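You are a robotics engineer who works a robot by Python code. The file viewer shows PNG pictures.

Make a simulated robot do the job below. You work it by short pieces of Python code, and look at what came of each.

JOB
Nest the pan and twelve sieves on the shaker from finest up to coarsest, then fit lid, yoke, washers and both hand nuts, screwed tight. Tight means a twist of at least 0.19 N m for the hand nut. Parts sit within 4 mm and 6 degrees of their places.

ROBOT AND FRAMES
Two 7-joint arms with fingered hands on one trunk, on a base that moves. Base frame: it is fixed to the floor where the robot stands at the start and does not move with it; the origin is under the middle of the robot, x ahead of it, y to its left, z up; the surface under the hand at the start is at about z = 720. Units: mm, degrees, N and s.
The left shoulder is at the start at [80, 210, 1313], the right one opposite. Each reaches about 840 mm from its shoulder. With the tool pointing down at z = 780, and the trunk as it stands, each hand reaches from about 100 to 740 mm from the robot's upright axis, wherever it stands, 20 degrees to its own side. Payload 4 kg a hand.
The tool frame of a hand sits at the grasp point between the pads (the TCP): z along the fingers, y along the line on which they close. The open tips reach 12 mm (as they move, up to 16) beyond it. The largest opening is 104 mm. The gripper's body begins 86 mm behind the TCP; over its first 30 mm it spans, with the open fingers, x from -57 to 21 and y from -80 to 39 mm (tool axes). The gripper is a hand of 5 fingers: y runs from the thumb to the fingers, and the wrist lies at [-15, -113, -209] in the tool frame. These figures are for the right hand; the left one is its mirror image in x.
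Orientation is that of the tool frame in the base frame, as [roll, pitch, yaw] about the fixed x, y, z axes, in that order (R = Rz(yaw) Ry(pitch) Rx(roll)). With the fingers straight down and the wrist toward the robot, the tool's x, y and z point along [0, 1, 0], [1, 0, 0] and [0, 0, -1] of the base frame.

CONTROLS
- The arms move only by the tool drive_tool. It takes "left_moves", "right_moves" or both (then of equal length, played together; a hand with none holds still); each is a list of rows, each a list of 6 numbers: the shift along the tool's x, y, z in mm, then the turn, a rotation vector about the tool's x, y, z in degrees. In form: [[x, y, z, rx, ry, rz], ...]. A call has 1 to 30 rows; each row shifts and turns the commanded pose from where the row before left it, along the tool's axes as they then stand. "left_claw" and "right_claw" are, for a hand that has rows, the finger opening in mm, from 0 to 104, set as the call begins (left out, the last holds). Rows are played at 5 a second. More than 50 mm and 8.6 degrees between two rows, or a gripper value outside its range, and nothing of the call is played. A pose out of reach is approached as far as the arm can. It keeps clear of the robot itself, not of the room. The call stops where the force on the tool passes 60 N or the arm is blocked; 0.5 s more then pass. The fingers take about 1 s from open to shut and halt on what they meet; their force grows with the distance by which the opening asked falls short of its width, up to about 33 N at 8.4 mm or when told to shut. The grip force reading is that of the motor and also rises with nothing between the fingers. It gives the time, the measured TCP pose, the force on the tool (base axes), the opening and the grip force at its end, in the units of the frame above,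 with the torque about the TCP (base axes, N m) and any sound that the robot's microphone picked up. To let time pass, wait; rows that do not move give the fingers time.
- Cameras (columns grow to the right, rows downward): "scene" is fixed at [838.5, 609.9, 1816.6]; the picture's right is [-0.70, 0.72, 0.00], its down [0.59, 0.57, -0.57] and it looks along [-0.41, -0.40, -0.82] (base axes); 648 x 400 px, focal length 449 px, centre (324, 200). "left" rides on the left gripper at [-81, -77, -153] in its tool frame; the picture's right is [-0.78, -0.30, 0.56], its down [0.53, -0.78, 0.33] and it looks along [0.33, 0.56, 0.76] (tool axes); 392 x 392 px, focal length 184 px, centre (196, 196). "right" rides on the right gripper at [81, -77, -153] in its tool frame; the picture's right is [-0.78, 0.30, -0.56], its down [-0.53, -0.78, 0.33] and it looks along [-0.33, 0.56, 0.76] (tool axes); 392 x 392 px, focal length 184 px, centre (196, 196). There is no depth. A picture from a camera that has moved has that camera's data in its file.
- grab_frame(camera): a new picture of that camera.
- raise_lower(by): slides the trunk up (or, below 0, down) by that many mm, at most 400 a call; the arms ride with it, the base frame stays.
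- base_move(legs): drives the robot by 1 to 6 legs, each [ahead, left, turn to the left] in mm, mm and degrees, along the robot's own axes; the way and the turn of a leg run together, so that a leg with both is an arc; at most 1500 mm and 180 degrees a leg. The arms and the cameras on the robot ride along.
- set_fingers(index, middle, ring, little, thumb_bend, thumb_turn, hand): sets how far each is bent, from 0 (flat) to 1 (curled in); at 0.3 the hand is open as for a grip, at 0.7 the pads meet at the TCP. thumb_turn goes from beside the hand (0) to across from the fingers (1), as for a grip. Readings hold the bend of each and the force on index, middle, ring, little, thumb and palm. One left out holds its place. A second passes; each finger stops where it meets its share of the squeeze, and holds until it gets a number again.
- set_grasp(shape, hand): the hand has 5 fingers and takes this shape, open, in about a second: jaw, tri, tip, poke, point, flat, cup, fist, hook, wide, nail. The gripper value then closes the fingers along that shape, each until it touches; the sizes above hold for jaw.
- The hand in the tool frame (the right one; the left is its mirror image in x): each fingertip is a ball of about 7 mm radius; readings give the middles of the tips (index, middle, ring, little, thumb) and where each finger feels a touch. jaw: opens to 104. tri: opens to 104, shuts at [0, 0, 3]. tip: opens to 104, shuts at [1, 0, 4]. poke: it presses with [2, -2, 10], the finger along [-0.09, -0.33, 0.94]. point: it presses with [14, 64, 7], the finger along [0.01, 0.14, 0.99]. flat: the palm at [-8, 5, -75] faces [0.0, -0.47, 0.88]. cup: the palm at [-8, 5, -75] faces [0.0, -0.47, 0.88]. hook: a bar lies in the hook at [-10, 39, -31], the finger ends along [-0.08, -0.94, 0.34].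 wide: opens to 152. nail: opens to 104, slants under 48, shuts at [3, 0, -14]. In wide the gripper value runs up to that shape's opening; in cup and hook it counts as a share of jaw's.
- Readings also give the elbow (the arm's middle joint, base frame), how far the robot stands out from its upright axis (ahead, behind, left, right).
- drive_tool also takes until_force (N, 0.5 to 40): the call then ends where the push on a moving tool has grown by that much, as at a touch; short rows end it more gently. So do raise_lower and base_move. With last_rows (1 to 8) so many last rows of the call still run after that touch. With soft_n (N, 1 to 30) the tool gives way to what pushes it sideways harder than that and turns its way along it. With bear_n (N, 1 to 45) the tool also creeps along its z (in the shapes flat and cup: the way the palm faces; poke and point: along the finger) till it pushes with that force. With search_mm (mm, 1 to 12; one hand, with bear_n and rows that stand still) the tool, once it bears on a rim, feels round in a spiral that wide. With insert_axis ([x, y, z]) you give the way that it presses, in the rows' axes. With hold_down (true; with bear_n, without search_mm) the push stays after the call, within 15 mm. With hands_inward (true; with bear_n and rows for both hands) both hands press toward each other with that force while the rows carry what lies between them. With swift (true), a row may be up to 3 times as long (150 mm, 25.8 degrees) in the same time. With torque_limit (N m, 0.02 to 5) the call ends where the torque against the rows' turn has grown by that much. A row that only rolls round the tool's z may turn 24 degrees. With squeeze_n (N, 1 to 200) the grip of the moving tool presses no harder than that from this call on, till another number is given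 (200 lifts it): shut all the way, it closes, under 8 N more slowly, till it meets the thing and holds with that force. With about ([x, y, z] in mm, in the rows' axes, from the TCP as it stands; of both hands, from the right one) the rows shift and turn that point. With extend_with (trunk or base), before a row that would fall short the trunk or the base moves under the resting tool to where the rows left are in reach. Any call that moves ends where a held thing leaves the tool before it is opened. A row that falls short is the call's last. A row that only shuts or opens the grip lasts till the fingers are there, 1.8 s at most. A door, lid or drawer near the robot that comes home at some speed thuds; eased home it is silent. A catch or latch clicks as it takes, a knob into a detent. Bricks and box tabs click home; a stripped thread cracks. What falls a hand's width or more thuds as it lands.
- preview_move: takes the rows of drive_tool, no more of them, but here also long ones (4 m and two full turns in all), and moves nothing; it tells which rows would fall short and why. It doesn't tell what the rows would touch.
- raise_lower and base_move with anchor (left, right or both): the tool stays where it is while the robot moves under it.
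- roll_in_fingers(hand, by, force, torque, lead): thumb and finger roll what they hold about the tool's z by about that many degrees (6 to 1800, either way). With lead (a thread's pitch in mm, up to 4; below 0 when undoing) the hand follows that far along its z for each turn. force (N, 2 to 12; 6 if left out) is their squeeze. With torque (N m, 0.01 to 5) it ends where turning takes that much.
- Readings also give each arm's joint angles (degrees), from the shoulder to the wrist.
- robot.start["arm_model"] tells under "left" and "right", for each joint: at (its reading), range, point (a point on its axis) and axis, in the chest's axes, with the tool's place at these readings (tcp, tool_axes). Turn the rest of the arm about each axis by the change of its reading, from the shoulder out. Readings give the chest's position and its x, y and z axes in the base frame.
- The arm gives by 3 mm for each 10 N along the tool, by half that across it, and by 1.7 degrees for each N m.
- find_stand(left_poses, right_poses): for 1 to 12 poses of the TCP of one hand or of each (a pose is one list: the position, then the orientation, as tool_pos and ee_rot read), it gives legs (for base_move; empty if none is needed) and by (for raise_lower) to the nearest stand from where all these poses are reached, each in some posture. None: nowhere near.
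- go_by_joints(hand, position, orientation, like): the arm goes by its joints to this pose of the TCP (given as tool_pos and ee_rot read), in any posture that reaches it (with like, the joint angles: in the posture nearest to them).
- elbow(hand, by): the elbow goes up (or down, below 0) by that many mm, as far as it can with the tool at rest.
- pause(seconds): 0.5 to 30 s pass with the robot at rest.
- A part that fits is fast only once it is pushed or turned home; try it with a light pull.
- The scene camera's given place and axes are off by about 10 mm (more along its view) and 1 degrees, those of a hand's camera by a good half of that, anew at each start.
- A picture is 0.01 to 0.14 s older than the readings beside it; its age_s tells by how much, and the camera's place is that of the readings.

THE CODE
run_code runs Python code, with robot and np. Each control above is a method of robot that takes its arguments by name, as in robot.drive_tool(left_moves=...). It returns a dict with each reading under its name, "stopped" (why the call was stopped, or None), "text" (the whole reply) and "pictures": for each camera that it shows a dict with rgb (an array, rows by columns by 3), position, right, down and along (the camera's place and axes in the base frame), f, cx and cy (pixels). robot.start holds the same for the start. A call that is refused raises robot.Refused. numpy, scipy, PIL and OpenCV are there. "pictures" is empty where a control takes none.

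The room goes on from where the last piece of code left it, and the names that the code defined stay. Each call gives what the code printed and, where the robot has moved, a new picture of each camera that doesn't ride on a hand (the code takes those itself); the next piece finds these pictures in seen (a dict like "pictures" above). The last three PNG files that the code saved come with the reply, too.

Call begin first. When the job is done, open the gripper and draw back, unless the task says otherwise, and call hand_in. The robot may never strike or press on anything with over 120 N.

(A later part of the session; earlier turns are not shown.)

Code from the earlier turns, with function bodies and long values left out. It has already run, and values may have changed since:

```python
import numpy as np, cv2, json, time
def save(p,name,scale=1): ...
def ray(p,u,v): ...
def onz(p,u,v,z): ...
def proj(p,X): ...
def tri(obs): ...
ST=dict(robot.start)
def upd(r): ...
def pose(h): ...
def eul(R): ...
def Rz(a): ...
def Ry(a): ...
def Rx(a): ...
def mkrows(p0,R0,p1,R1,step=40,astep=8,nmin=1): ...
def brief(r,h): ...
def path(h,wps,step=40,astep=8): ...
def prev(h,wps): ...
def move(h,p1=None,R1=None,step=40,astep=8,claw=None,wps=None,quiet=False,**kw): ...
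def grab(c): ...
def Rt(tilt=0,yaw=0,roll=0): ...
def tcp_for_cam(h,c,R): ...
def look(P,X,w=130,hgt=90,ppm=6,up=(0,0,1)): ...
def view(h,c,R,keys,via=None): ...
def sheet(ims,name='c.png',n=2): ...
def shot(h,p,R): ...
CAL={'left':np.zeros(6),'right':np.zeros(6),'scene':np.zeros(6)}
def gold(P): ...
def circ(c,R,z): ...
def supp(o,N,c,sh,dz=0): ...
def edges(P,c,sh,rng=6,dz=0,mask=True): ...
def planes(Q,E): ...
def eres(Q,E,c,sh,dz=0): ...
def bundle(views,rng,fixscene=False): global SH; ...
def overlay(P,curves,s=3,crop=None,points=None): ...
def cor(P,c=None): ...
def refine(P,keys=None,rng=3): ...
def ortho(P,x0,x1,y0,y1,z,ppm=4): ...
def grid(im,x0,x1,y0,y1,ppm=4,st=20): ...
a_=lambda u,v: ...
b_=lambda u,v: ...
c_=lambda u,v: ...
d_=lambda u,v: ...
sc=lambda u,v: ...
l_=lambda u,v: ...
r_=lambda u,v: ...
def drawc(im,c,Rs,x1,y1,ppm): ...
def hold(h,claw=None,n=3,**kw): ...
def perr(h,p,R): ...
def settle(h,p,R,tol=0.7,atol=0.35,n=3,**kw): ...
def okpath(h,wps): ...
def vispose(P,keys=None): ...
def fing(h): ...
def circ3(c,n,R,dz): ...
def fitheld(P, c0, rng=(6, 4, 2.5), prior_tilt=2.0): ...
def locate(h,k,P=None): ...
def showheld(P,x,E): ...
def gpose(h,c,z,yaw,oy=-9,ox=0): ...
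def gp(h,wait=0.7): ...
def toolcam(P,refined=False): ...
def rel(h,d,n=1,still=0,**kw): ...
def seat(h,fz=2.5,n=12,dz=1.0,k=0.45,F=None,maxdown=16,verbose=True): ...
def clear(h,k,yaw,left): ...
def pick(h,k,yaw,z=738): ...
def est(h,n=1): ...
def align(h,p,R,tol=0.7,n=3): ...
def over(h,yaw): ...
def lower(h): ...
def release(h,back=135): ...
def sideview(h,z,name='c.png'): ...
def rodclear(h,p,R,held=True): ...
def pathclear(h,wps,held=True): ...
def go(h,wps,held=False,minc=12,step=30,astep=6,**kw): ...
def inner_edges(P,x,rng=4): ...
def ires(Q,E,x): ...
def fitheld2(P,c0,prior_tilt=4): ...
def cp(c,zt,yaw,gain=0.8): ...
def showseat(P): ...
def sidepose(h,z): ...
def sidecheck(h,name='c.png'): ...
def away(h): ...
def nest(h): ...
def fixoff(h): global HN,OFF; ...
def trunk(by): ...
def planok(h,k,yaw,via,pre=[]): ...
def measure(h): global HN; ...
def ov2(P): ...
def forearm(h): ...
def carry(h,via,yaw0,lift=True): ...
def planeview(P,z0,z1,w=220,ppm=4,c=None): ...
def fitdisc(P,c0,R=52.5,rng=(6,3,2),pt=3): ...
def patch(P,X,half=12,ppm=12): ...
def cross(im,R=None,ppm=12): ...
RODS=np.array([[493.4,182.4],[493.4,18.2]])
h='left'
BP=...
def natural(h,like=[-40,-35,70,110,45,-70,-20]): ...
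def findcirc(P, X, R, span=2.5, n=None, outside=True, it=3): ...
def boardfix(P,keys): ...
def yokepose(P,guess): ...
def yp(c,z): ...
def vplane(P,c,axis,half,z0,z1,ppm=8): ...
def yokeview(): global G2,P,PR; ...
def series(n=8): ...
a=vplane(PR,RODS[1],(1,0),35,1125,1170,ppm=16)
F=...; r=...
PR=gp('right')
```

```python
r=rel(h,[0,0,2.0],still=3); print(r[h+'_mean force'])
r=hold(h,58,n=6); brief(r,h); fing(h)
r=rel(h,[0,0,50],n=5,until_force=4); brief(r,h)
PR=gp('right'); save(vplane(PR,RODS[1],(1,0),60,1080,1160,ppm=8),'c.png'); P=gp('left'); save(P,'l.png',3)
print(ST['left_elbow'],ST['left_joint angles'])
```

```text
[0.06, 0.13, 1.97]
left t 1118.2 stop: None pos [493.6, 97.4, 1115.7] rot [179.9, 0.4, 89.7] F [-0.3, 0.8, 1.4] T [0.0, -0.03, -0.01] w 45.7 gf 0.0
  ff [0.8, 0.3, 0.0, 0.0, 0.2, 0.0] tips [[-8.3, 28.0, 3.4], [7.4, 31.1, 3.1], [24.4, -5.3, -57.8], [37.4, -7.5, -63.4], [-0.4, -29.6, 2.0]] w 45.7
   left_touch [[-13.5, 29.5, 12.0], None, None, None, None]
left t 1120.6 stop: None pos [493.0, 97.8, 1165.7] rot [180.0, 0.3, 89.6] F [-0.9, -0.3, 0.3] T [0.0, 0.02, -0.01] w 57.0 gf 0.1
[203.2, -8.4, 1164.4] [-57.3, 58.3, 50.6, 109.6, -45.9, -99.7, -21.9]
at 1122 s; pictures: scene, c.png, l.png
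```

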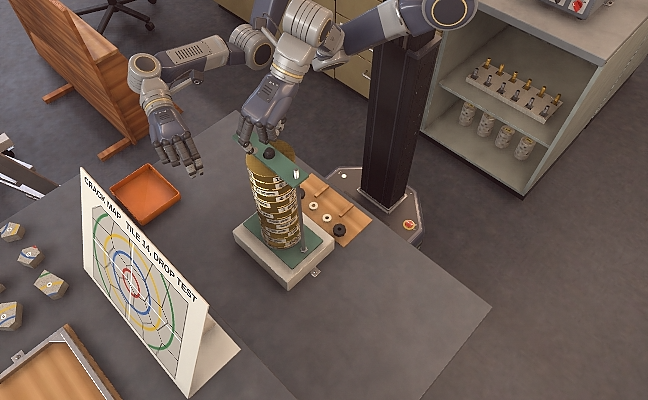

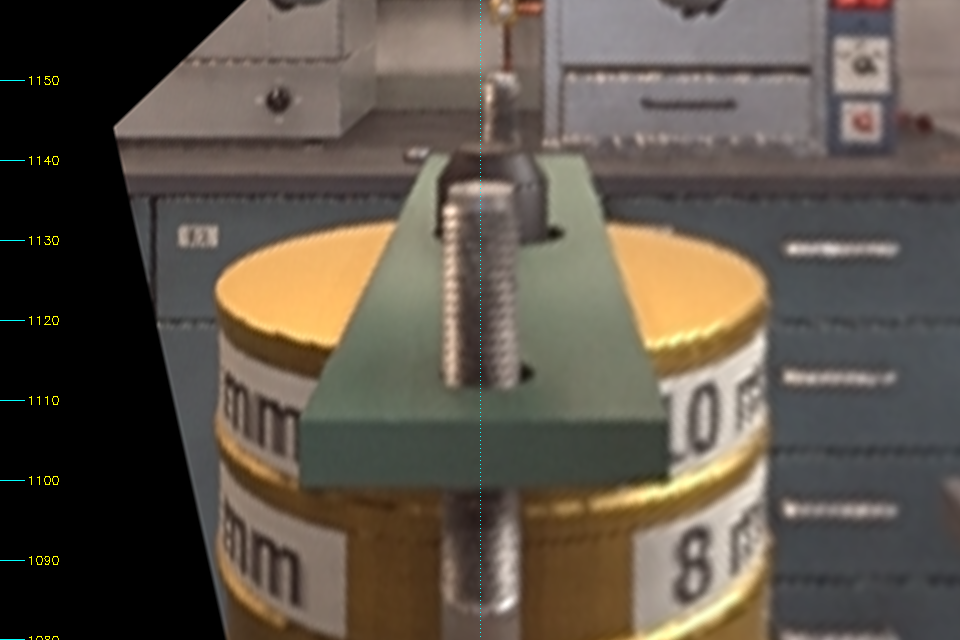

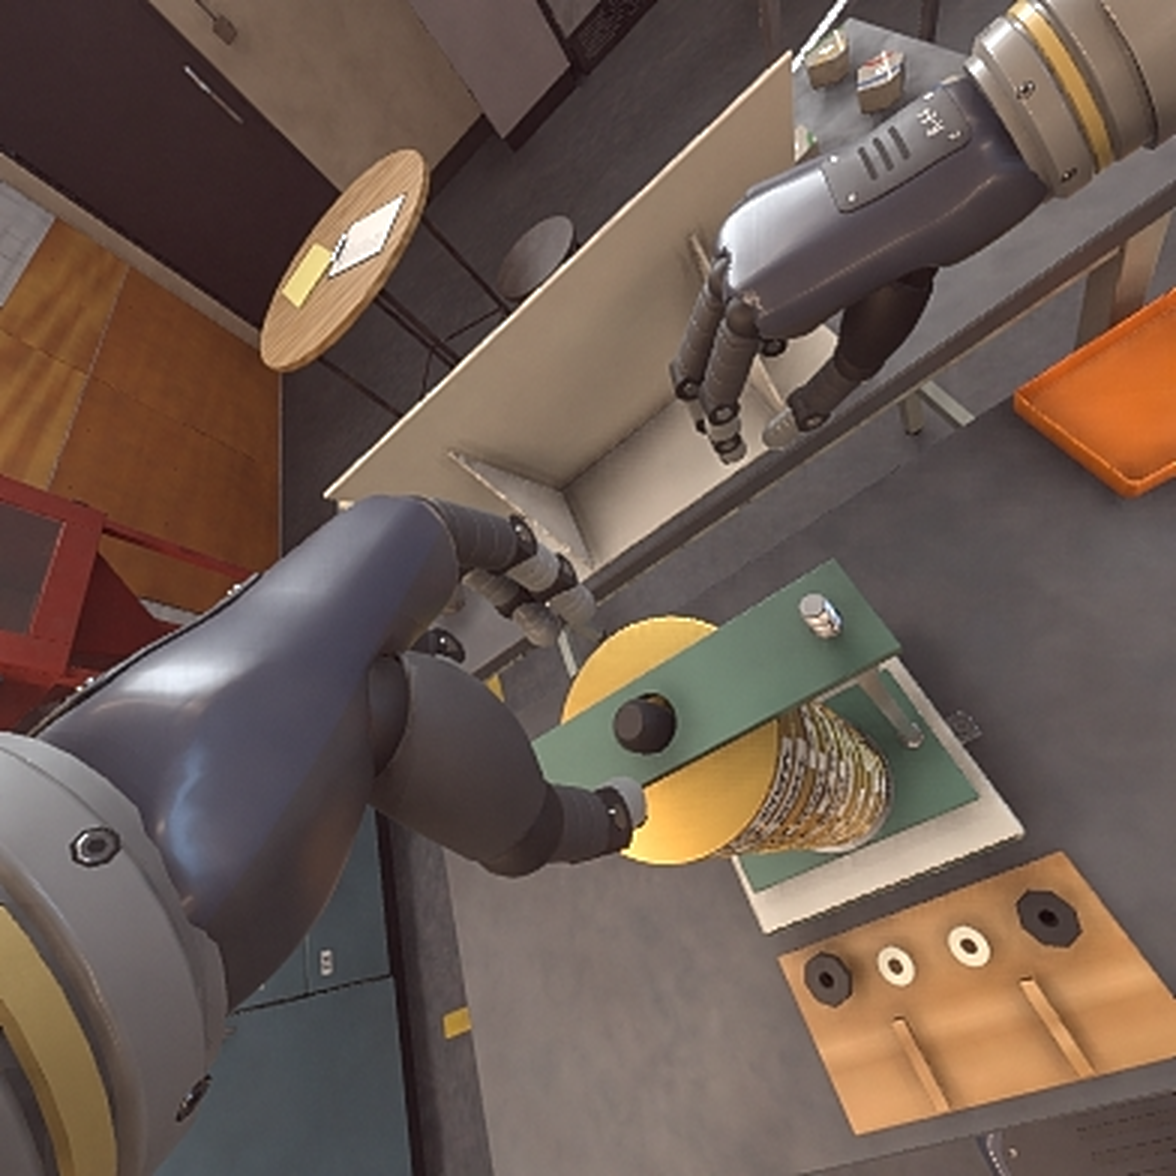

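```python
import inspect
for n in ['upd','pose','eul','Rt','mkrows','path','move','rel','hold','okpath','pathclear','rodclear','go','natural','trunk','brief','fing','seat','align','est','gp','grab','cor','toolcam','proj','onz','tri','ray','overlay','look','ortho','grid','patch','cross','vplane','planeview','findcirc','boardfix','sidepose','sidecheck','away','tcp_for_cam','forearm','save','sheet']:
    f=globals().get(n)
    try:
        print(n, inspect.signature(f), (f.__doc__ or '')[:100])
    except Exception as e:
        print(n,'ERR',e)
print(ST.keys() if hasattr(ST,'keys') else type(ST))
print(pose('left'));print(pose('right'))
print(BP); print(CAL)
```

```text
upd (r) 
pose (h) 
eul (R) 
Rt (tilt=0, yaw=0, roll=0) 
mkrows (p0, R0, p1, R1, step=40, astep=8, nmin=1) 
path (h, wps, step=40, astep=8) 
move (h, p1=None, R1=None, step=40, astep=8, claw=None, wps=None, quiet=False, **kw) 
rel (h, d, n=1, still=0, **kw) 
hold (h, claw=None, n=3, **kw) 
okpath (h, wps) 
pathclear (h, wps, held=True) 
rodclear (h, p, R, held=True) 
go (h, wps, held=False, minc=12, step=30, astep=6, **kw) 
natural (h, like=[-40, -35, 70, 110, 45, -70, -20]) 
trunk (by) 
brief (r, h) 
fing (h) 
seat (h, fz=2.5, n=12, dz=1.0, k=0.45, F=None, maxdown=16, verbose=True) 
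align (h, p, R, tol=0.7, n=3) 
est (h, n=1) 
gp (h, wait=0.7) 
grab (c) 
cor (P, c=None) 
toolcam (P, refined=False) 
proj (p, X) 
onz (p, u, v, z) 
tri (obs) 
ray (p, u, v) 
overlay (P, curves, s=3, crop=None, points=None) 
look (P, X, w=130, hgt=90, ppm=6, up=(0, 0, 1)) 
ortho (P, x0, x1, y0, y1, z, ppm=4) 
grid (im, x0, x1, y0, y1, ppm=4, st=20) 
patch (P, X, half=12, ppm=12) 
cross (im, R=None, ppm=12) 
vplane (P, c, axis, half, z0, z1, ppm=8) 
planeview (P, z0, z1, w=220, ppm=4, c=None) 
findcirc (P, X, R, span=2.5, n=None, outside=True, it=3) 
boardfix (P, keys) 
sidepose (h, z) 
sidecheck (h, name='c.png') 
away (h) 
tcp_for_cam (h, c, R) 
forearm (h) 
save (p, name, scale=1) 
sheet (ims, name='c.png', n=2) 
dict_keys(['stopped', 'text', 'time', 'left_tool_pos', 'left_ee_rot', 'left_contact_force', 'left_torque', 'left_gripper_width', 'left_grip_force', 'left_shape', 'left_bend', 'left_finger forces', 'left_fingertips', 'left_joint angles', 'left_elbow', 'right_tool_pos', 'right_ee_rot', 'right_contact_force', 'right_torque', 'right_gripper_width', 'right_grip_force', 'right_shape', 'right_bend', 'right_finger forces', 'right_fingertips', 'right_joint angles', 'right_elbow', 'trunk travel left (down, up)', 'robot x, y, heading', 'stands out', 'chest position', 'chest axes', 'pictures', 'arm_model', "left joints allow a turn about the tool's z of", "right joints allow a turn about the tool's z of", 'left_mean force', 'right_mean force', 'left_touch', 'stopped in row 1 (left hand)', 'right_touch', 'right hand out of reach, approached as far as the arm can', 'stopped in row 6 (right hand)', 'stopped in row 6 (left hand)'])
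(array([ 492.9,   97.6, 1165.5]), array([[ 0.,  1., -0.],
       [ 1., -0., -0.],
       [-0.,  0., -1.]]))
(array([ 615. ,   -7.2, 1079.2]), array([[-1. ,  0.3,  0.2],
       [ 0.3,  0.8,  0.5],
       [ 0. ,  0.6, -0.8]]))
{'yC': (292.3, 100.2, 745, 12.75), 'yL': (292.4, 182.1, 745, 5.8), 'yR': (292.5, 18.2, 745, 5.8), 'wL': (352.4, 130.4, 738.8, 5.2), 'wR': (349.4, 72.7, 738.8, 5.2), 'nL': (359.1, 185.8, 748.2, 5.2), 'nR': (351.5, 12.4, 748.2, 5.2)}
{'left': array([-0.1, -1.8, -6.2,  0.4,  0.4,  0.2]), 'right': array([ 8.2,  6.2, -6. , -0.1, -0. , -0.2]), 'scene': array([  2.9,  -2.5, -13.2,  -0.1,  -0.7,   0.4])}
at 1122 s; pictures: none, as the robot has not moved
```

```python
print(ST["left_joint angles"], ST['left_elbow'])
wps=[(np.array([380,150,1170.]),Rt(0,0)),(np.array([330,300,1120.]),Rt(0,0)),(np.array([320,380,1000.]),Rt(0,0))]
print(okpath('left',wps))
r=move('left',wps=wps,step=30)
print(ST["left_joint angles"], ST['left_elbow'])
```

```text
[-57.3, 58.3, 50.6, 109.6, -45.9, -99.7, -21.9] [203.2, -8.4, 1164.4]
True
left t 1126.2 stop: None pos [320.8, 381.1, 1000.2] rot [-179.9, 0.0, 89.7] F [0.6, -0.2, -0.7] T [0.03, -0.02, 0.02] w 57.0 gf 0.1
[-9.3, 73.3, 114.5, 122.0, -30.4, -98.3, -119.9] [362.5, 144.7, 1254.7]
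at 1126 s; pictures: scene
```

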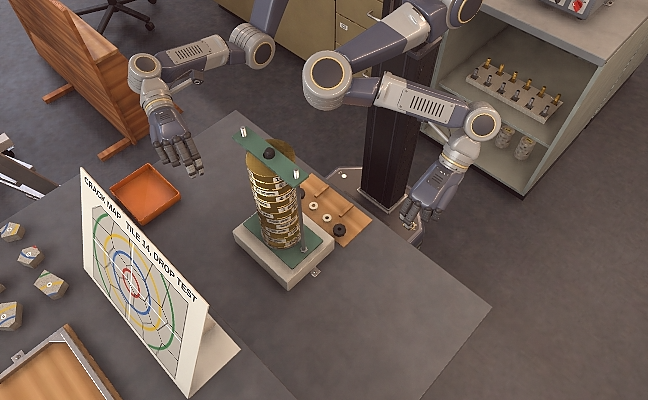

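```python
r=move('left',np.array([310,450,980.]),Rt(0,0),step=30)
print(ST["left_joint angles"], ST['left_elbow'])
natural('left',[-70,-45,90,115,60,-70,0])
print(ST["left_joint angles"], ST['left_elbow'], pose('left')[0])
```

```text
left t 1127.2 stop: None pos [311.3, 451.5, 979.9] rot [179.8, 0.1, 90.2] F [0.2, -0.2, -1.0] T [-0.06, -0.01, 0.03] w 57.0 gf 0.0
[5.6, 68.8, 108.8, 109.5, -31.5, -100.2, -120.3] [362.8, 217.7, 1230.6]
left t 1132.2 stop: None pos [311.5, 452.0, 979.4] rot [179.8, 0.1, 90.2] F [-0.3, -0.5, -0.8] T [-0.03, -0.03, 0.01] w 57.0 gf 0.1
[-48.9, -49.2, 82.9, 109.3, 63.9, -62.8, -24.3] [-83.5, 369.4, 1138.1]
[-48.9, -49.2, 82.9, 109.3, 63.9, -62.8, -24.3] [-83.5, 369.4, 1138.1] [311.5 452.  979.4]
at 1132 s; pictures: scene
```

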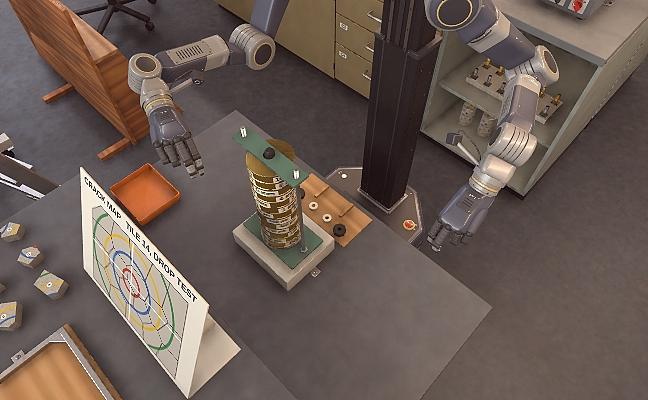

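```python
wps=[(np.array([320,330,900.]),Rt(0,0)),(np.array([320,200,860.]),Rt(0,0))]
print(okpath('left',wps))
r=move('left',wps=wps,step=20,claw=42)
print(ST["left_joint angles"], ST['left_elbow']); fing('left')
P=gp('left'); save(P,'a.png',2)
```

```text
True
left t 1136.2 stop: None pos [321.0, 201.2, 860.4] rot [179.8, 0.0, 90.2] F [0.3, -0.1, 1.3] T [-0.02, 0.02, 0.03] w 41.3 gf 0.0
[-18.7, -33.0, 10.6, 114.6, -2.0, -45.4, 12.9] [-90.0, 263.5, 1090.4]
  ff [0.0, 0.0, 0.1, 0.1, 0.1, 0.0] tips [[-9.7, 27.9, 4.9], [7.9, 28.6, 3.9], [24.6, -7.0, -54.8], [36.0, -8.1, -62.2], [0.3, -28.1, 3.4]] w 41.3
   left_touch [[-13.5, 29.5, 12.0], None, None, None, None]
at 1137 s; pictures: scene, a.png
```

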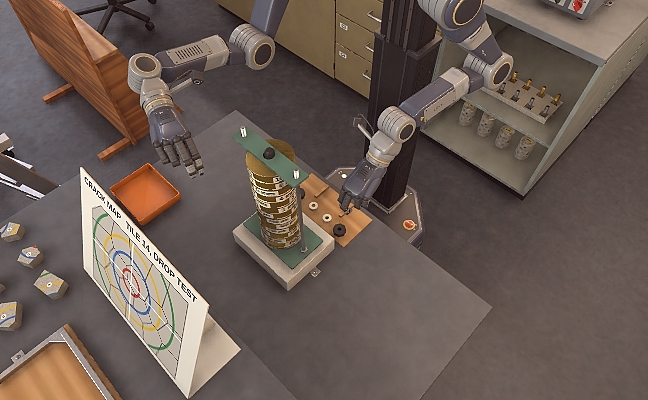

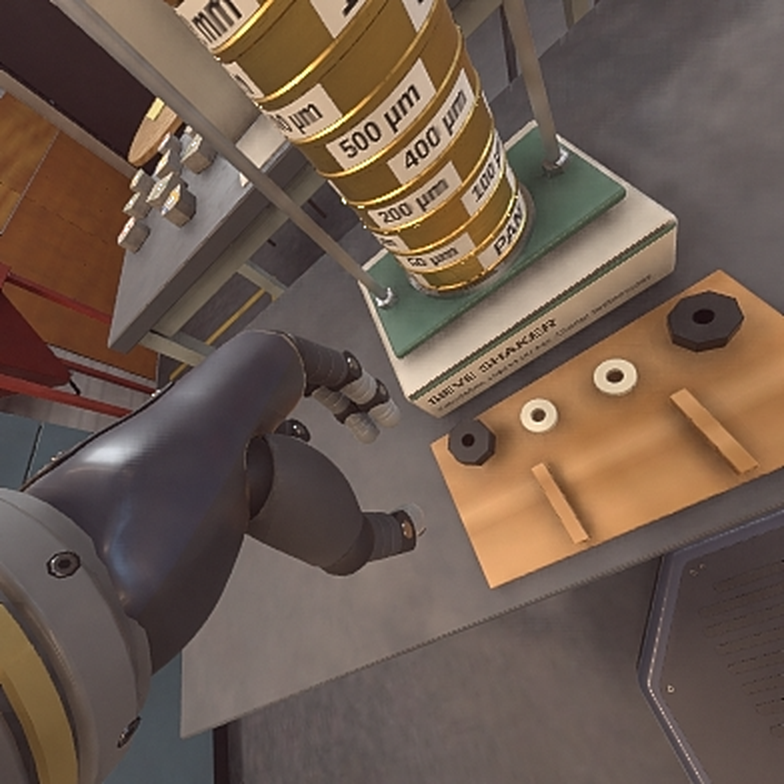

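```python
Pc=cor(P)
print(P.keys(), Pc['position'], P['position'])
for (u,v) in [(676,268),(436,417)]:
    print('bottom',onz(Pc,u/2,v/2,720))
for z in (760,770,780,790):
    print(z,[onz(Pc,u/2,v/2,z).round(1) for (u,v) in [(409,399),(677,222)]])
for k in ('wL','wR','nL','nR'):
    x,y,z,rh=BP[k]
    try: print(k, findcirc(Pc,np.array([x,y,z]),13.0 if k[0]=='w' else 5.2))
    except Exception as e: print(k,e)
im=ortho(Pc,320,400,-20,220,738.8,5)
print(type(im))
from PIL import Image
(im if hasattr(im,'save') else Image.fromarray(im)).save('b.png')
```

```text
dict_keys(['position', 'right', 'down', 'along', 'f', 'cx', 'cy', 'age_s', 'rgb', 'cam', 'tool']) [ 242.4  114.9 1018.9] [ 244.4  117.9 1013.6]
bottom [406.9 -11.6 720. ]
bottom [408.1 210.  720. ]
760 [array([415.8, 213.3, 760. ]), array([414.6, -16.4, 760. ])]
770 [array([409.1, 209.5, 770. ]), array([407.9, -11.3, 770. ])]
780 [array([402.4, 205.7, 780. ]), array([401.3,  -6.2, 780. ])]
790 [array([395.7, 201.9, 790. ]), array([394.6,  -1.1, 790. ])]
wL (array([354.4, 132.3, 738.8]), np.float64(12.9), 34, 0.94)
wR (array([349.1,  73.1, 738.8]), np.float64(12.76), 43, 0.46)
nL (array([359.6, 180.1, 748.2]), np.float64(5.34), 48, 0.06)
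nR (array([352.1,  15.7, 748.2]), np.float64(6.51), 20, 0.17)
<class 'numpy.ndarray'>
at 1137 s; pictures: b.png
```

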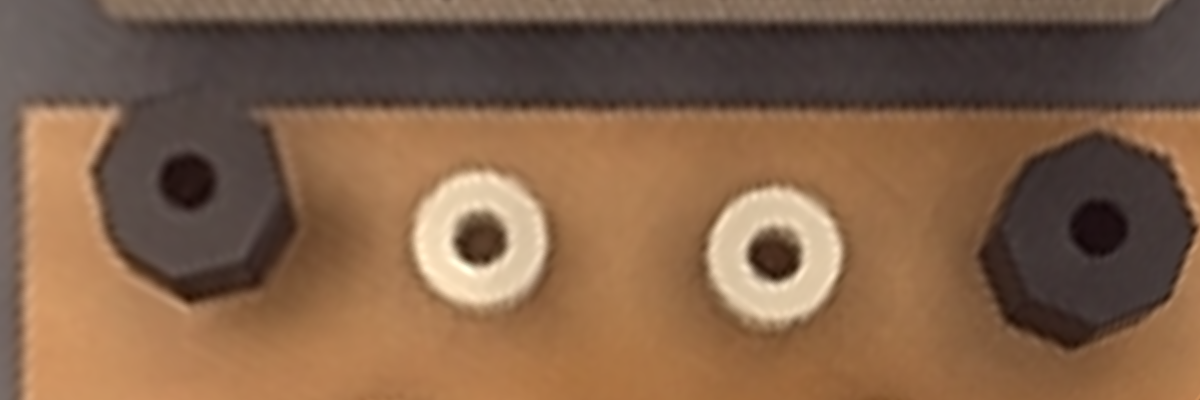

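```python
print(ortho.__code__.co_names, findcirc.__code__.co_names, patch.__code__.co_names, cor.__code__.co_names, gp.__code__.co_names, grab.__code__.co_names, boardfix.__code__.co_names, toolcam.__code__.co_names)
print(P['tool'])
for PP,nm in ((P,'raw'),(Pc,'cor')):
    for k in ('wL','wR','nL','nR'):
        x,y,z,rh=BP[k]
        try: print(nm,k, findcirc(PP,np.array([x,y,z]),13.0 if k[0]=='w' else 5.2,span=4))
        except Exception as e: print(k,e)
im=np.vstack([ortho(P,320,400,-20,220,738.8,5),ortho(Pc,320,400,-20,220,738.8,5)])
Image.fromarray(im).save('b.png')
```

```text
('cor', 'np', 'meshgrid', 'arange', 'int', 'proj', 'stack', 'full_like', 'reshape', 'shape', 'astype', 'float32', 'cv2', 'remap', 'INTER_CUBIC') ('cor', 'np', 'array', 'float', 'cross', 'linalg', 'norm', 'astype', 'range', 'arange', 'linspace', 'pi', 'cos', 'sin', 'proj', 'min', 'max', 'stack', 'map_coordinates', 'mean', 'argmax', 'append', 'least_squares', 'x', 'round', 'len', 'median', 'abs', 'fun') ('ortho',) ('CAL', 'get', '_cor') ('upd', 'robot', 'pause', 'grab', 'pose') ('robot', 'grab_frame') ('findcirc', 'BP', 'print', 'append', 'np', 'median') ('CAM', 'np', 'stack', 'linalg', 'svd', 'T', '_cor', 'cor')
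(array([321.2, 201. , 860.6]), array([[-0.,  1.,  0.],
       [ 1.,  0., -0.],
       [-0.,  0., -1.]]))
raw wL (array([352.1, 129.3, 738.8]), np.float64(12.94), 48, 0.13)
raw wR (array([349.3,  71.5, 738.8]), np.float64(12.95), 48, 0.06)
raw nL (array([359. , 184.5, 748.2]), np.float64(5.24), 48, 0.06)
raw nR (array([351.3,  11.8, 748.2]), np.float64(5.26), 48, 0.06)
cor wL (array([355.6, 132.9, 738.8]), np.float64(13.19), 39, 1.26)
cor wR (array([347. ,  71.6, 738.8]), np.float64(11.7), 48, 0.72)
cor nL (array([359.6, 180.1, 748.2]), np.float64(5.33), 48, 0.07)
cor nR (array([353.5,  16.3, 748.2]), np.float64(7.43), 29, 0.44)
at 1137 s; pictures: b.png
```

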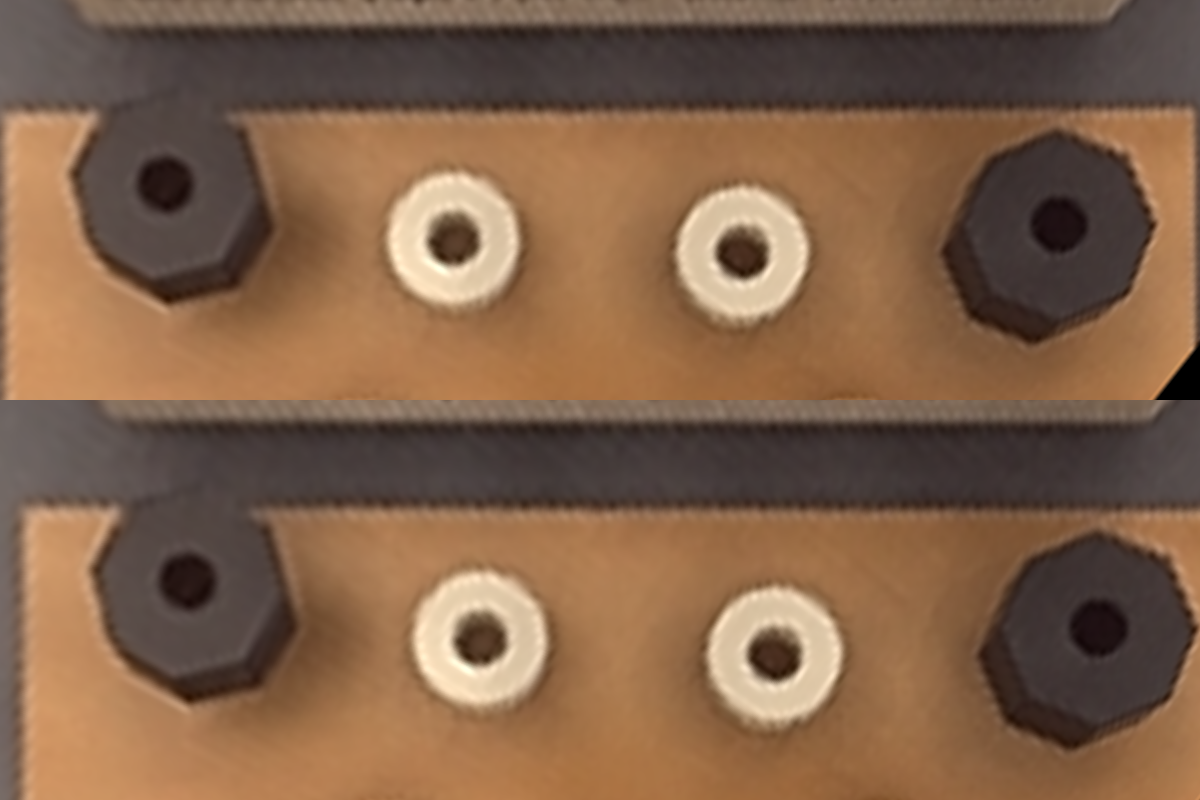

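```python
wl=np.array([352.4,130.4,740.3])
wps=[(wl+[0,0,70],Rt(0,0)),(wl+[0,0,30],Rt(0,0))]
print(okpath('left',wps+[(wl,Rt(0,0))]))
r=move('left',wps=wps,step=20,claw=38)
align('left',wl+[0,0,30],Rt(0,0))
print(ST["left_joint angles"], ST['left_elbow']); fing('left')
P=gp('left'); save(P,'a.png',2)
print(toolcam(P))
print(boardfix(P,['wL','wR','nL','nR']))
```

```text
True
left t 1138.8 stop: None pos [351.7, 127.9, 769.3] rot [-179.9, -0.3, 89.8] F [0.0, -0.5, 0.6] T [-0.01, -0.01, -0.02] w 38.7 gf 0.1
  align err [1.1 2.5 0.5] [-0.3 -0.1  0.2]
  align err [ 1.2 -0.1 -0.1] [-0.3 -0.1  0.2]
  align err [-0.1  0.  -0.2] [-0.3  0.   0.2]
[-14.0, -19.9, -5.0, 91.3, -20.9, -37.7, 30.8] [-35.0, 240.6, 1056.0]
  ff [0.1, 0.2, 0.1, 0.0, 0.1, 0.0] tips [[-9.1, 26.6, 4.0], [7.8, 25.4, 3.6], [24.6, -7.0, -54.8], [36.8, -8.2, -61.1], [0.3, -26.8, 3.4]] w 38.7
   left_touch [[-13.5, 29.5, 12.0], None, None, None, None]
(array([353.2, 130. , 771. ]), array([[ 0.,  1., -0.],
       [ 1., -0.,  0.],
       [ 0., -0., -1.]]))
    wL [352.7 130.1 738.8] 5.26 48 0.07
    wR [349.7  72.2 738.8] 5.1 48 0.1
Traceback (most recent call last):
  File "code111", line 9, in <module>
    print(boardfix(P,['wL','wR','nL','nR']))
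          ~~~~~~~~^^^^^^^^^^^^^^^^^^^^^^^^^
  File "code93", line 22, in boardfix
    X,R_,n,m=findcirc(P,BP[k][:3],BP[k][3]); print('   ',k,X,R_,n,m); ds.append(X[:2]-BP[k][:2])
             ~~~~~~~~^^^^^^^^^^^^^^^^^^^^^^
  File "code93", line 16, in findcirc
    s=least_squares(lambda x:np.r_[np.linalg.norm(pts-x[:2],axis=1)-x[2],(x[2]-R)*2],[0,0,R],loss='cauchy',f_scale=.3)
  File "code93", line 16, in <lambda>
    s=least_squares(lambda x:np.r_[np.linalg.norm(pts-x[:2],axis=1)-x[2],(x[2]-R)*2],[0,0,R],loss='cauchy',f_scale=.3)
                                                  ~~~^~~~~~
ValueError: operands could not be broadcast together with shapes (0,) (2,)
at 1143 s; pictures: scene, a.png
```

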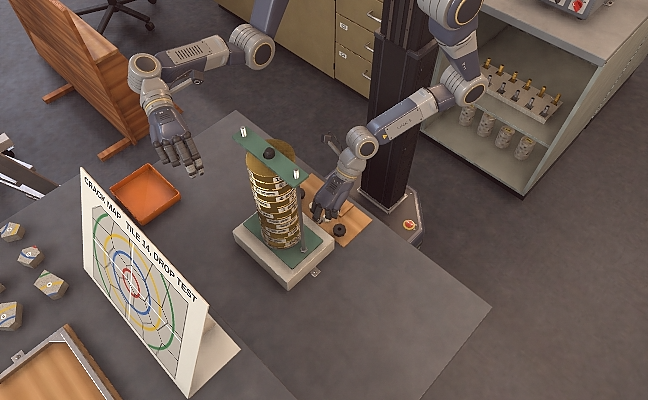

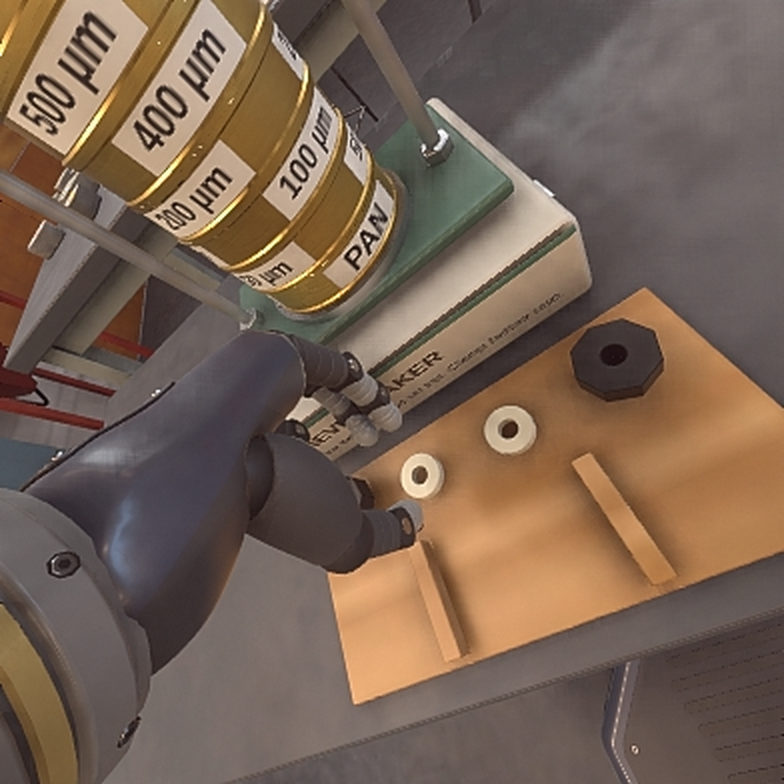

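```python
def washer_in_tool(P,X,R=5.2):
    p,Rm=toolcam(P)
    c,R_,n,m=findcirc(P,np.array(X,float),R)
    return Rm.T@(c-p),c,R_,n,m
r=rel('left',np.array([0,0,-30.]),n=6,until_force=4)
P=gp('left'); save(P,'a.png',2)
print(toolcam(P)[0], pose('left')[0]); fing('left')
print(washer_in_tool(P,BP['wL'][:3]))
print(findcirc(P,np.array(BP['wR'][:3]),5.2),findcirc(P,np.array(BP['nR'][:3]),5.2))
```

```text
[351.6 129.7 762.8] [349.7 130.  762.5]
  ff [0.1, 4.9, 0.1, 0.1, 0.0, 0.0] tips [[-9.1, 26.6, 4.0], [9.7, 25.1, 3.4], [24.6, -7.0, -54.8], [36.8, -8.2, -61.1], [0.3, -26.8, 3.4]] w 38.2
   left_touch [None, [9.3, 52.1, -18.6], None, None, None]
(array([ 0.2,  1.6, 24. ]), array([353.2, 130. , 738.8]), np.float64(5.26), 48, 0.06)
(array([350.1,  72.1, 738.8]), np.float64(5.08), 48, 0.12) (array([352.1,  12.4, 748.2]), np.float64(5.33), 48, 0.06)
at 1144 s; pictures: scene, a.png
```

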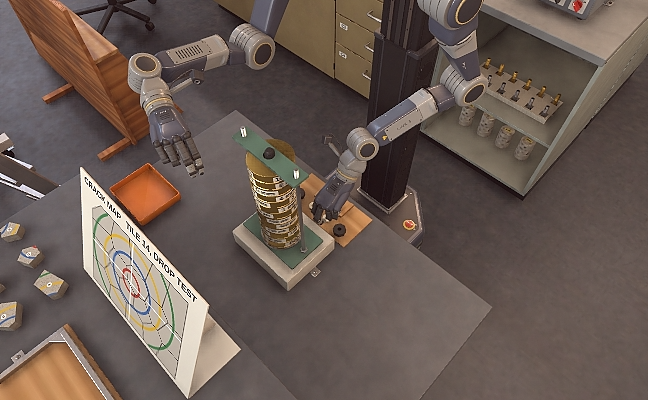

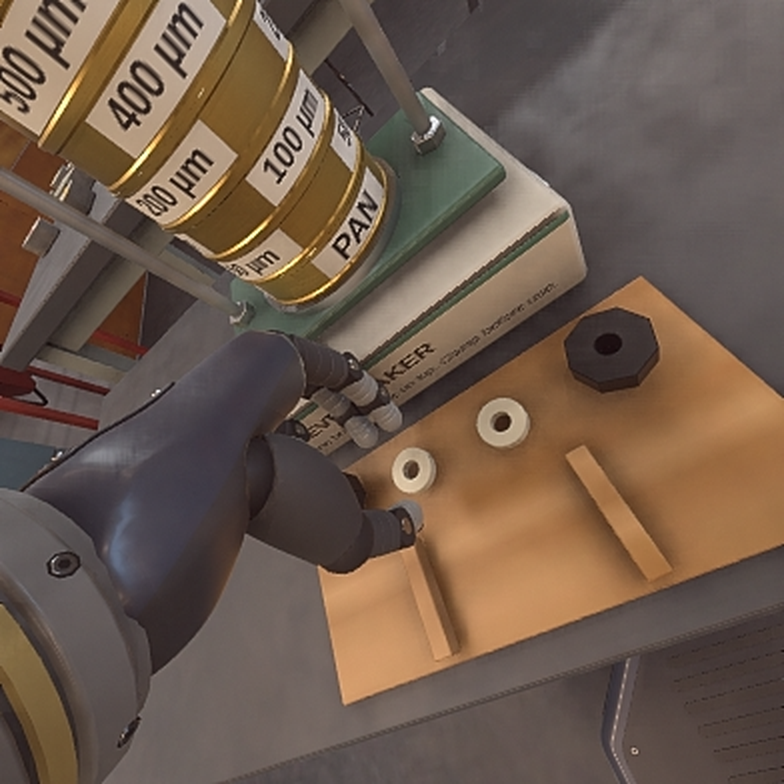

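```python
r=rel('left',np.array([-3,0,25.]),n=3)
print(ST["left joints allow a turn about the tool's z of"])
P=gp('left'); Pc=cor(P); p,Rm=toolcam(P)
def tool_on_x(P,u,v,xt):
    Pc=cor(P); p,Rm=toolcam(P)
    d=Pc['along']+(u-Pc['cx'])/Pc['f']*np.array(Pc['right'])+(v-Pc['cy'])/Pc['f']*np.array(Pc['down'])
    o=Rm.T@(Pc['position']-p); d=Rm.T@d
    return (o+d*(xt-o[0])/d[0]).round(1)
im=Image.fromarray(P['rgb']).crop((110,150,230,290)).resize((840,980),Image.BICUBIC); im.save('a.png')
for nm,(u,v,xt) in dict(PIP=(352,365,-17),DIP=(381,395,-16),tip=(388,418,-9),ringk=(295,428,17),mcp=(300,365,-17)).items():
    print(nm,tool_on_x(P,u/2,v/2,xt))
```

```text
[180.0, -150.0]
PIP [-17.   39.  -35.2]
DIP [-16.   29.8 -13.6]
tip [-9.  23.9 -0.5]
ringk [ 17.   19.  -45.5]
mcp [-17.   18.1 -74.3]
at 1146 s; pictures: scene, a.png
```

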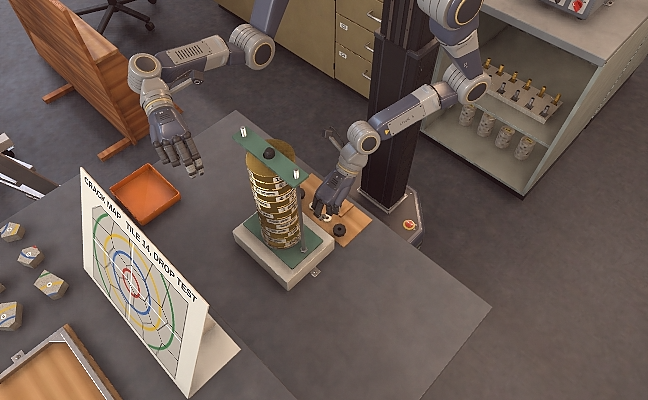

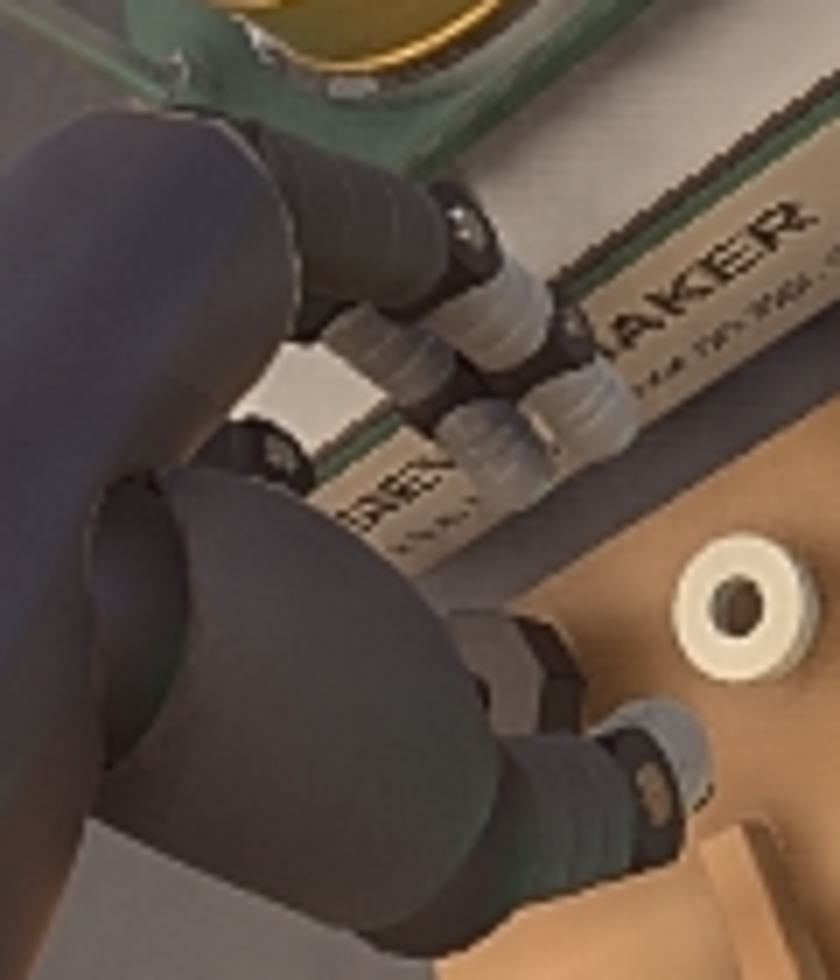

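```python
Rw=Rt(0,-60)
wps=[(wl+[0,0,55],Rw),(wl+[0,0,25],Rw)]
print(okpath('left',wps+[(wl,Rw)]))
r=move('left',wl+[0,0,55],Rw,step=20,astep=6,claw=36)
r=move('left',wl+[0,0,25],Rw,step=6,until_force=3)
align('left',wl+[0,0,25],Rw)
print(ST["left_joint angles"], ST['left_elbow']); fing('left')
P=gp('left'); save(P,'a.png',2)
print(toolcam(P)[0]); print(washer_in_tool(P,BP['wL'][:3]))
```

```text
True
left t 1148.4 stop: None pos [352.8, 130.7, 798.8] rot [179.9, 0.1, 29.7] F [0.8, 0.3, -0.4] T [-0.01, -0.04, 0.04] w 37.5 gf 0.1
left t 1150.1 stop: None pos [352.6, 130.0, 764.2] rot [-179.9, 0.3, 30.3] F [0.7, -0.3, 0.3] T [-0.01, -0.03, 0.01] w 37.5 gf 0.1
  align err [-0.4  1.1  0.6] [-0.  -0.1 -0.4]
  align err [0.2 0.1 0.2] [-0.2  0.2  0.2]
[-45.2, -12.9, 39.3, 83.0, 45.0, -56.2, -72.4] [12.1, 260.5, 1042.8]
  ff [0.0, 0.0, 0.1, 0.0, 0.1, 0.0] tips [[-8.6, 25.0, 4.1], [8.6, 25.0, 3.0], [24.6, -7.0, -54.8], [36.7, -7.6, -63.0], [0.2, -26.5, 3.3]] w 37.5
   left_touch [None, [9.3, 52.1, -18.6], None, None, None]
[352.2 130.2 764.5]
(array([ 1.2,  0.5, 25.7]), array([353.4, 130.5, 738.8]), np.float64(5.28), 48, 0.11)
at 1153 s; pictures: scene, a.png
```

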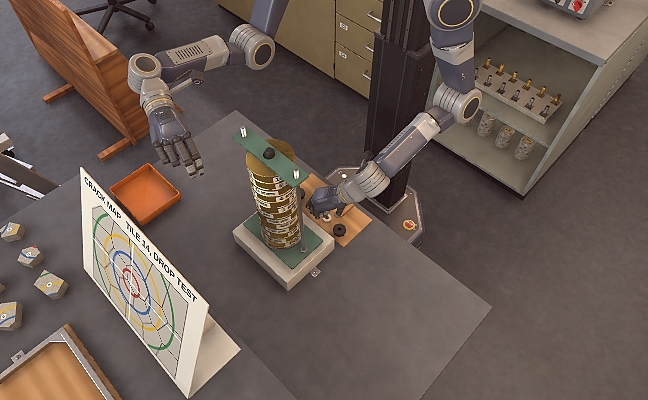

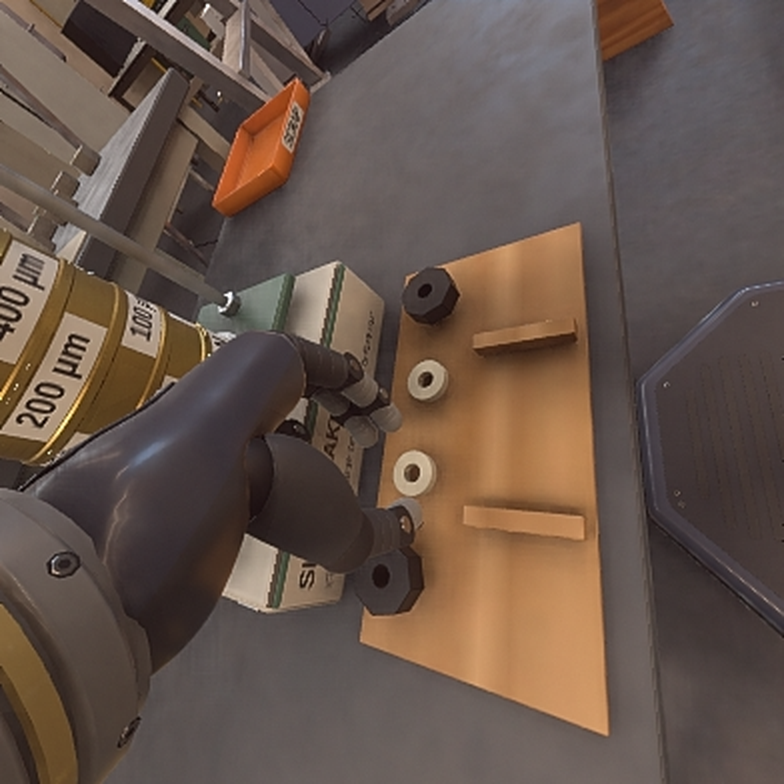

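```python
r=rel('left',Rw@np.array([0.9,0.3,24.3]),n=8,until_force=3)
print(r['stopped'])
P=gp('left'); save(P,'a.png',2)
print(toolcam(P)[0], pose('left')[0]); fing('left')
print(washer_in_tool(P,BP['wL'][:3]))
print(findcirc(P,np.array(BP['wR'][:3]),5.2),findcirc(P,np.array(BP['nR'][:3]),5.2))
```

```text
None
[351.8 131.7 742.9] [352.8 132.5 739. ]
  ff [0.1, 0.0, 0.0, 2.2, 0.0, 0.0] tips [[-8.6, 25.0, 4.1], [8.6, 25.0, 3.0], [24.6, -7.0, -54.8], [36.0, -8.5, -62.2], [0.2, -26.5, 3.3]] w 38.0
   left_touch [None, None, None, [48.9, 16.3, -38.5], None]
(array([0.7, 2.3, 4.1]), array([353.6, 130.1, 738.8]), np.float64(5.3), 48, 0.1)
(array([350.6,  71.9, 738.8]), np.float64(5.21), 48, 0.1) (array([352.1,  12.1, 748.2]), np.float64(5.23), 48, 0.13)
at 1156 s; pictures: scene, a.png
```

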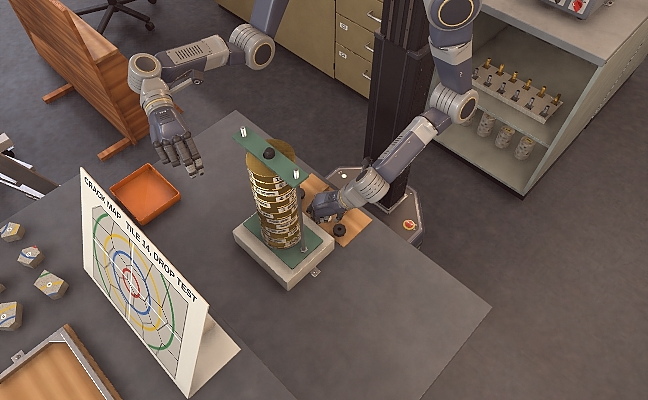

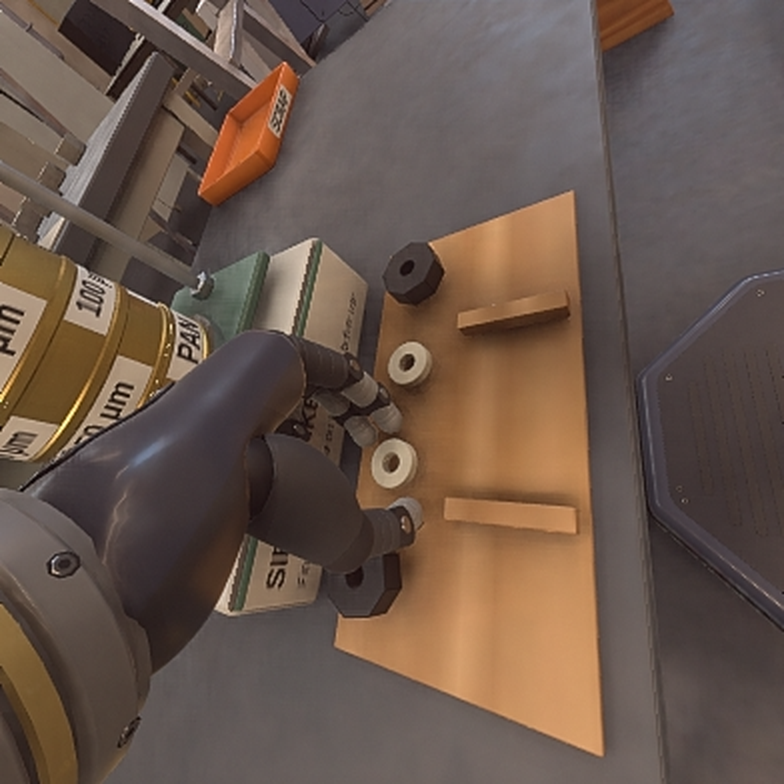

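```python
def camfix(P,keys):
    # solve camera translation from known board parts; returns corrected tool pose
    Pc=cor(P); p,Rm=toolcam(P)
    A=[];b=[]
    for k in keys:
        X=np.array(BP[k][:3],float)
        c,R_,n,m=findcirc(P,X,BP[k][3])
        d=c-Pc['position']; d/=np.linalg.norm(d)
        M=np.eye(3)-np.outer(d,d); A.append(M); b.append(M@X)
    o=np.linalg.lstsq(np.vstack(A),np.hstack(b),rcond=None)[0]
    return p+(o-Pc['position'])
print(camfix(P,['wL','wR','nR']))
Rw=Rt(0,-47)
r=rel('left',np.array([0,0,5.]),n=1)
r=move('left',wl+[0,0,5],Rw,step=3,astep=3,until_force=3)
r=move('left',wl,Rw,step=2,until_force=3)
for i in range(2):
    P=gp('left')
    print(toolcam(P)[0], pose('left')[0], camfix(P,['wL','wR','nR'])); print(washer_in_tool(P,BP['wL'][:3]))
fing('left'); save(P,'a.png',2)
```

```text
[351.  132.1 742.7]
left t 1157.6 stop: None pos [351.2, 128.1, 746.0] rot [180.0, 0.3, 43.2] F [0.7, -0.4, -0.3] T [-0.02, -0.01, -0.03] w 38.0 gf 0.1
left t 1158.9 stop: None pos [353.1, 130.6, 739.3] rot [180.0, 0.2, 43.0] F [-1.9, -0.6, 1.4] T [0.07, -0.13, 0.01] w 38.0 gf 0.1
[353.  131.6 741.3] [353.5 130.6 739.2] [352.3 130.3 740.7]
(array([0.6, 0.3, 2.5]), array([353.6, 131.8, 738.8]), np.float64(5.32), 48, 0.09)
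[352.7 132.  741.2] [353.2 131.  739.2] [351.8 130.9 741. ]
(array([0.3, 0.8, 2.4]), array([353.5, 131.6, 738.8]), np.float64(5.31), 48, 0.1)
  ff [0.0, 0.1, 0.0, 3.5, 0.0, 0.1] tips [[-8.6, 25.0, 4.1], [8.2, 24.9, 4.3], [24.6, -7.0, -54.8], [36.7, -8.3, -61.5], [0.2, -26.5, 3.3]] w 37.2
   left_touch [None, None, None, [48.8, 19.4, -39.4], None]
at 1160 s; pictures: scene, a.png
```

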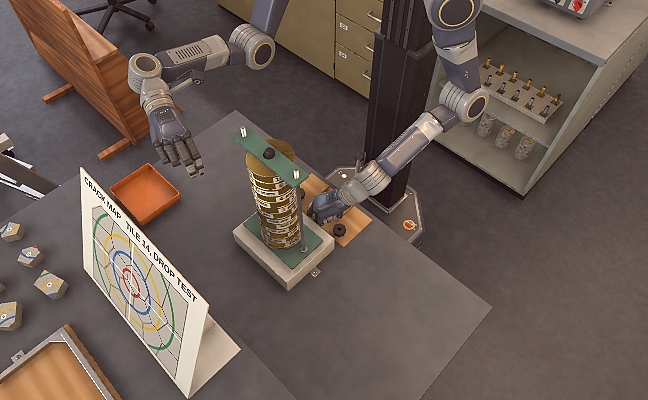

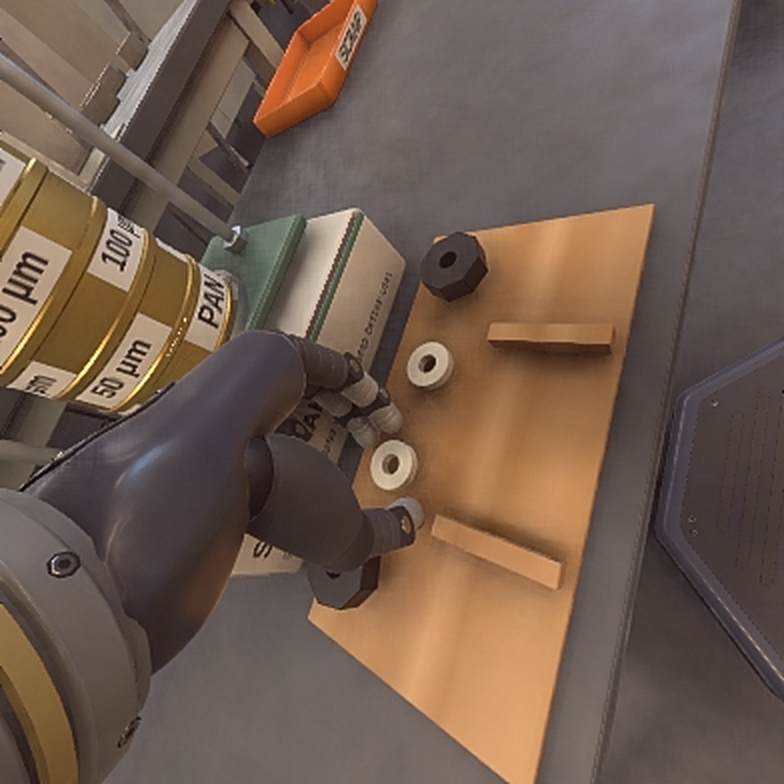

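```python
r=hold('left',claw=0,n=6,squeeze_n=8); brief(r,'left'); fing('left')
P=gp('left'); print(washer_in_tool(P,BP['wL'][:3]))
r=rel('left',np.array([-0.5,0,8.]),n=4); fing('left')
r=rel('left',np.array([-4,0,22.]),n=4); brief(r,'left'); fing('left')
P=gp('left'); save(P,'a.png',2)
Image.fromarray(P['rgb']).crop((160,190,230,280)).resize((700,900),Image.BICUBIC).save('b.png')
```

```text
left t 1162.3 stop: None pos [353.8, 131.4, 739.2] rot [179.9, 0.1, 43.0] F [0.5, 0.0, 0.2] T [0.0, -0.01, 0.01] w 18.6 gf 5.4
  ff [3.3, 2.3, 0.1, 0.0, 5.1, 0.1] tips [[-9.5, 14.8, 4.3], [8.7, 12.6, 4.1], [25.2, -7.5, -62.7], [35.3, -7.3, -68.4], [-0.1, -19.9, 2.9]] w 18.6
   left_touch [[-6.2, 9.2, 4.2], [5.5, 7.9, 3.7], None, None, [-2.0, -14.4, 2.9]]
(array([ 0.2, -1. ,  2.7]), array([353.1, 131.5, 738.8]), np.float64(5.28), 48, 0.09)
  ff [3.0, 2.5, 0.0, 0.0, 4.8, 0.0] tips [[-7.7, 15.8, 4.1], [8.7, 12.6, 4.1], [24.5, -4.1, -64.9], [37.2, -6.4, -69.5], [-0.1, -19.9, 2.9]] w 18.6
   left_touch [[-7.6, 10.3, 3.5], [5.9, 8.4, 3.7], None, None, [-2.3, -13.6, 3.1]]
left t 1165.2 stop: None pos [347.3, 130.9, 770.4] rot [179.8, 0.1, 43.0] F [-0.6, 0.6, -0.4] T [0.0, -0.03, 0.01] w 18.6 gf 6.4
  ff [3.0, 2.4, 0.0, 0.0, 4.8, 0.1] tips [[-7.7, 15.8, 4.1], [8.7, 12.6, 4.1], [24.5, -4.1, -64.9], [37.2, -6.4, -69.5], [-0.4, -18.7, 2.8]] w 18.6
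   left_touch [[-7.0, 10.4, 4.1], [6.0, 8.2, 4.2], None, None, [-1.8, -14.5, 3.6]]
at 1166 s; pictures: scene, a.png, b.png
```

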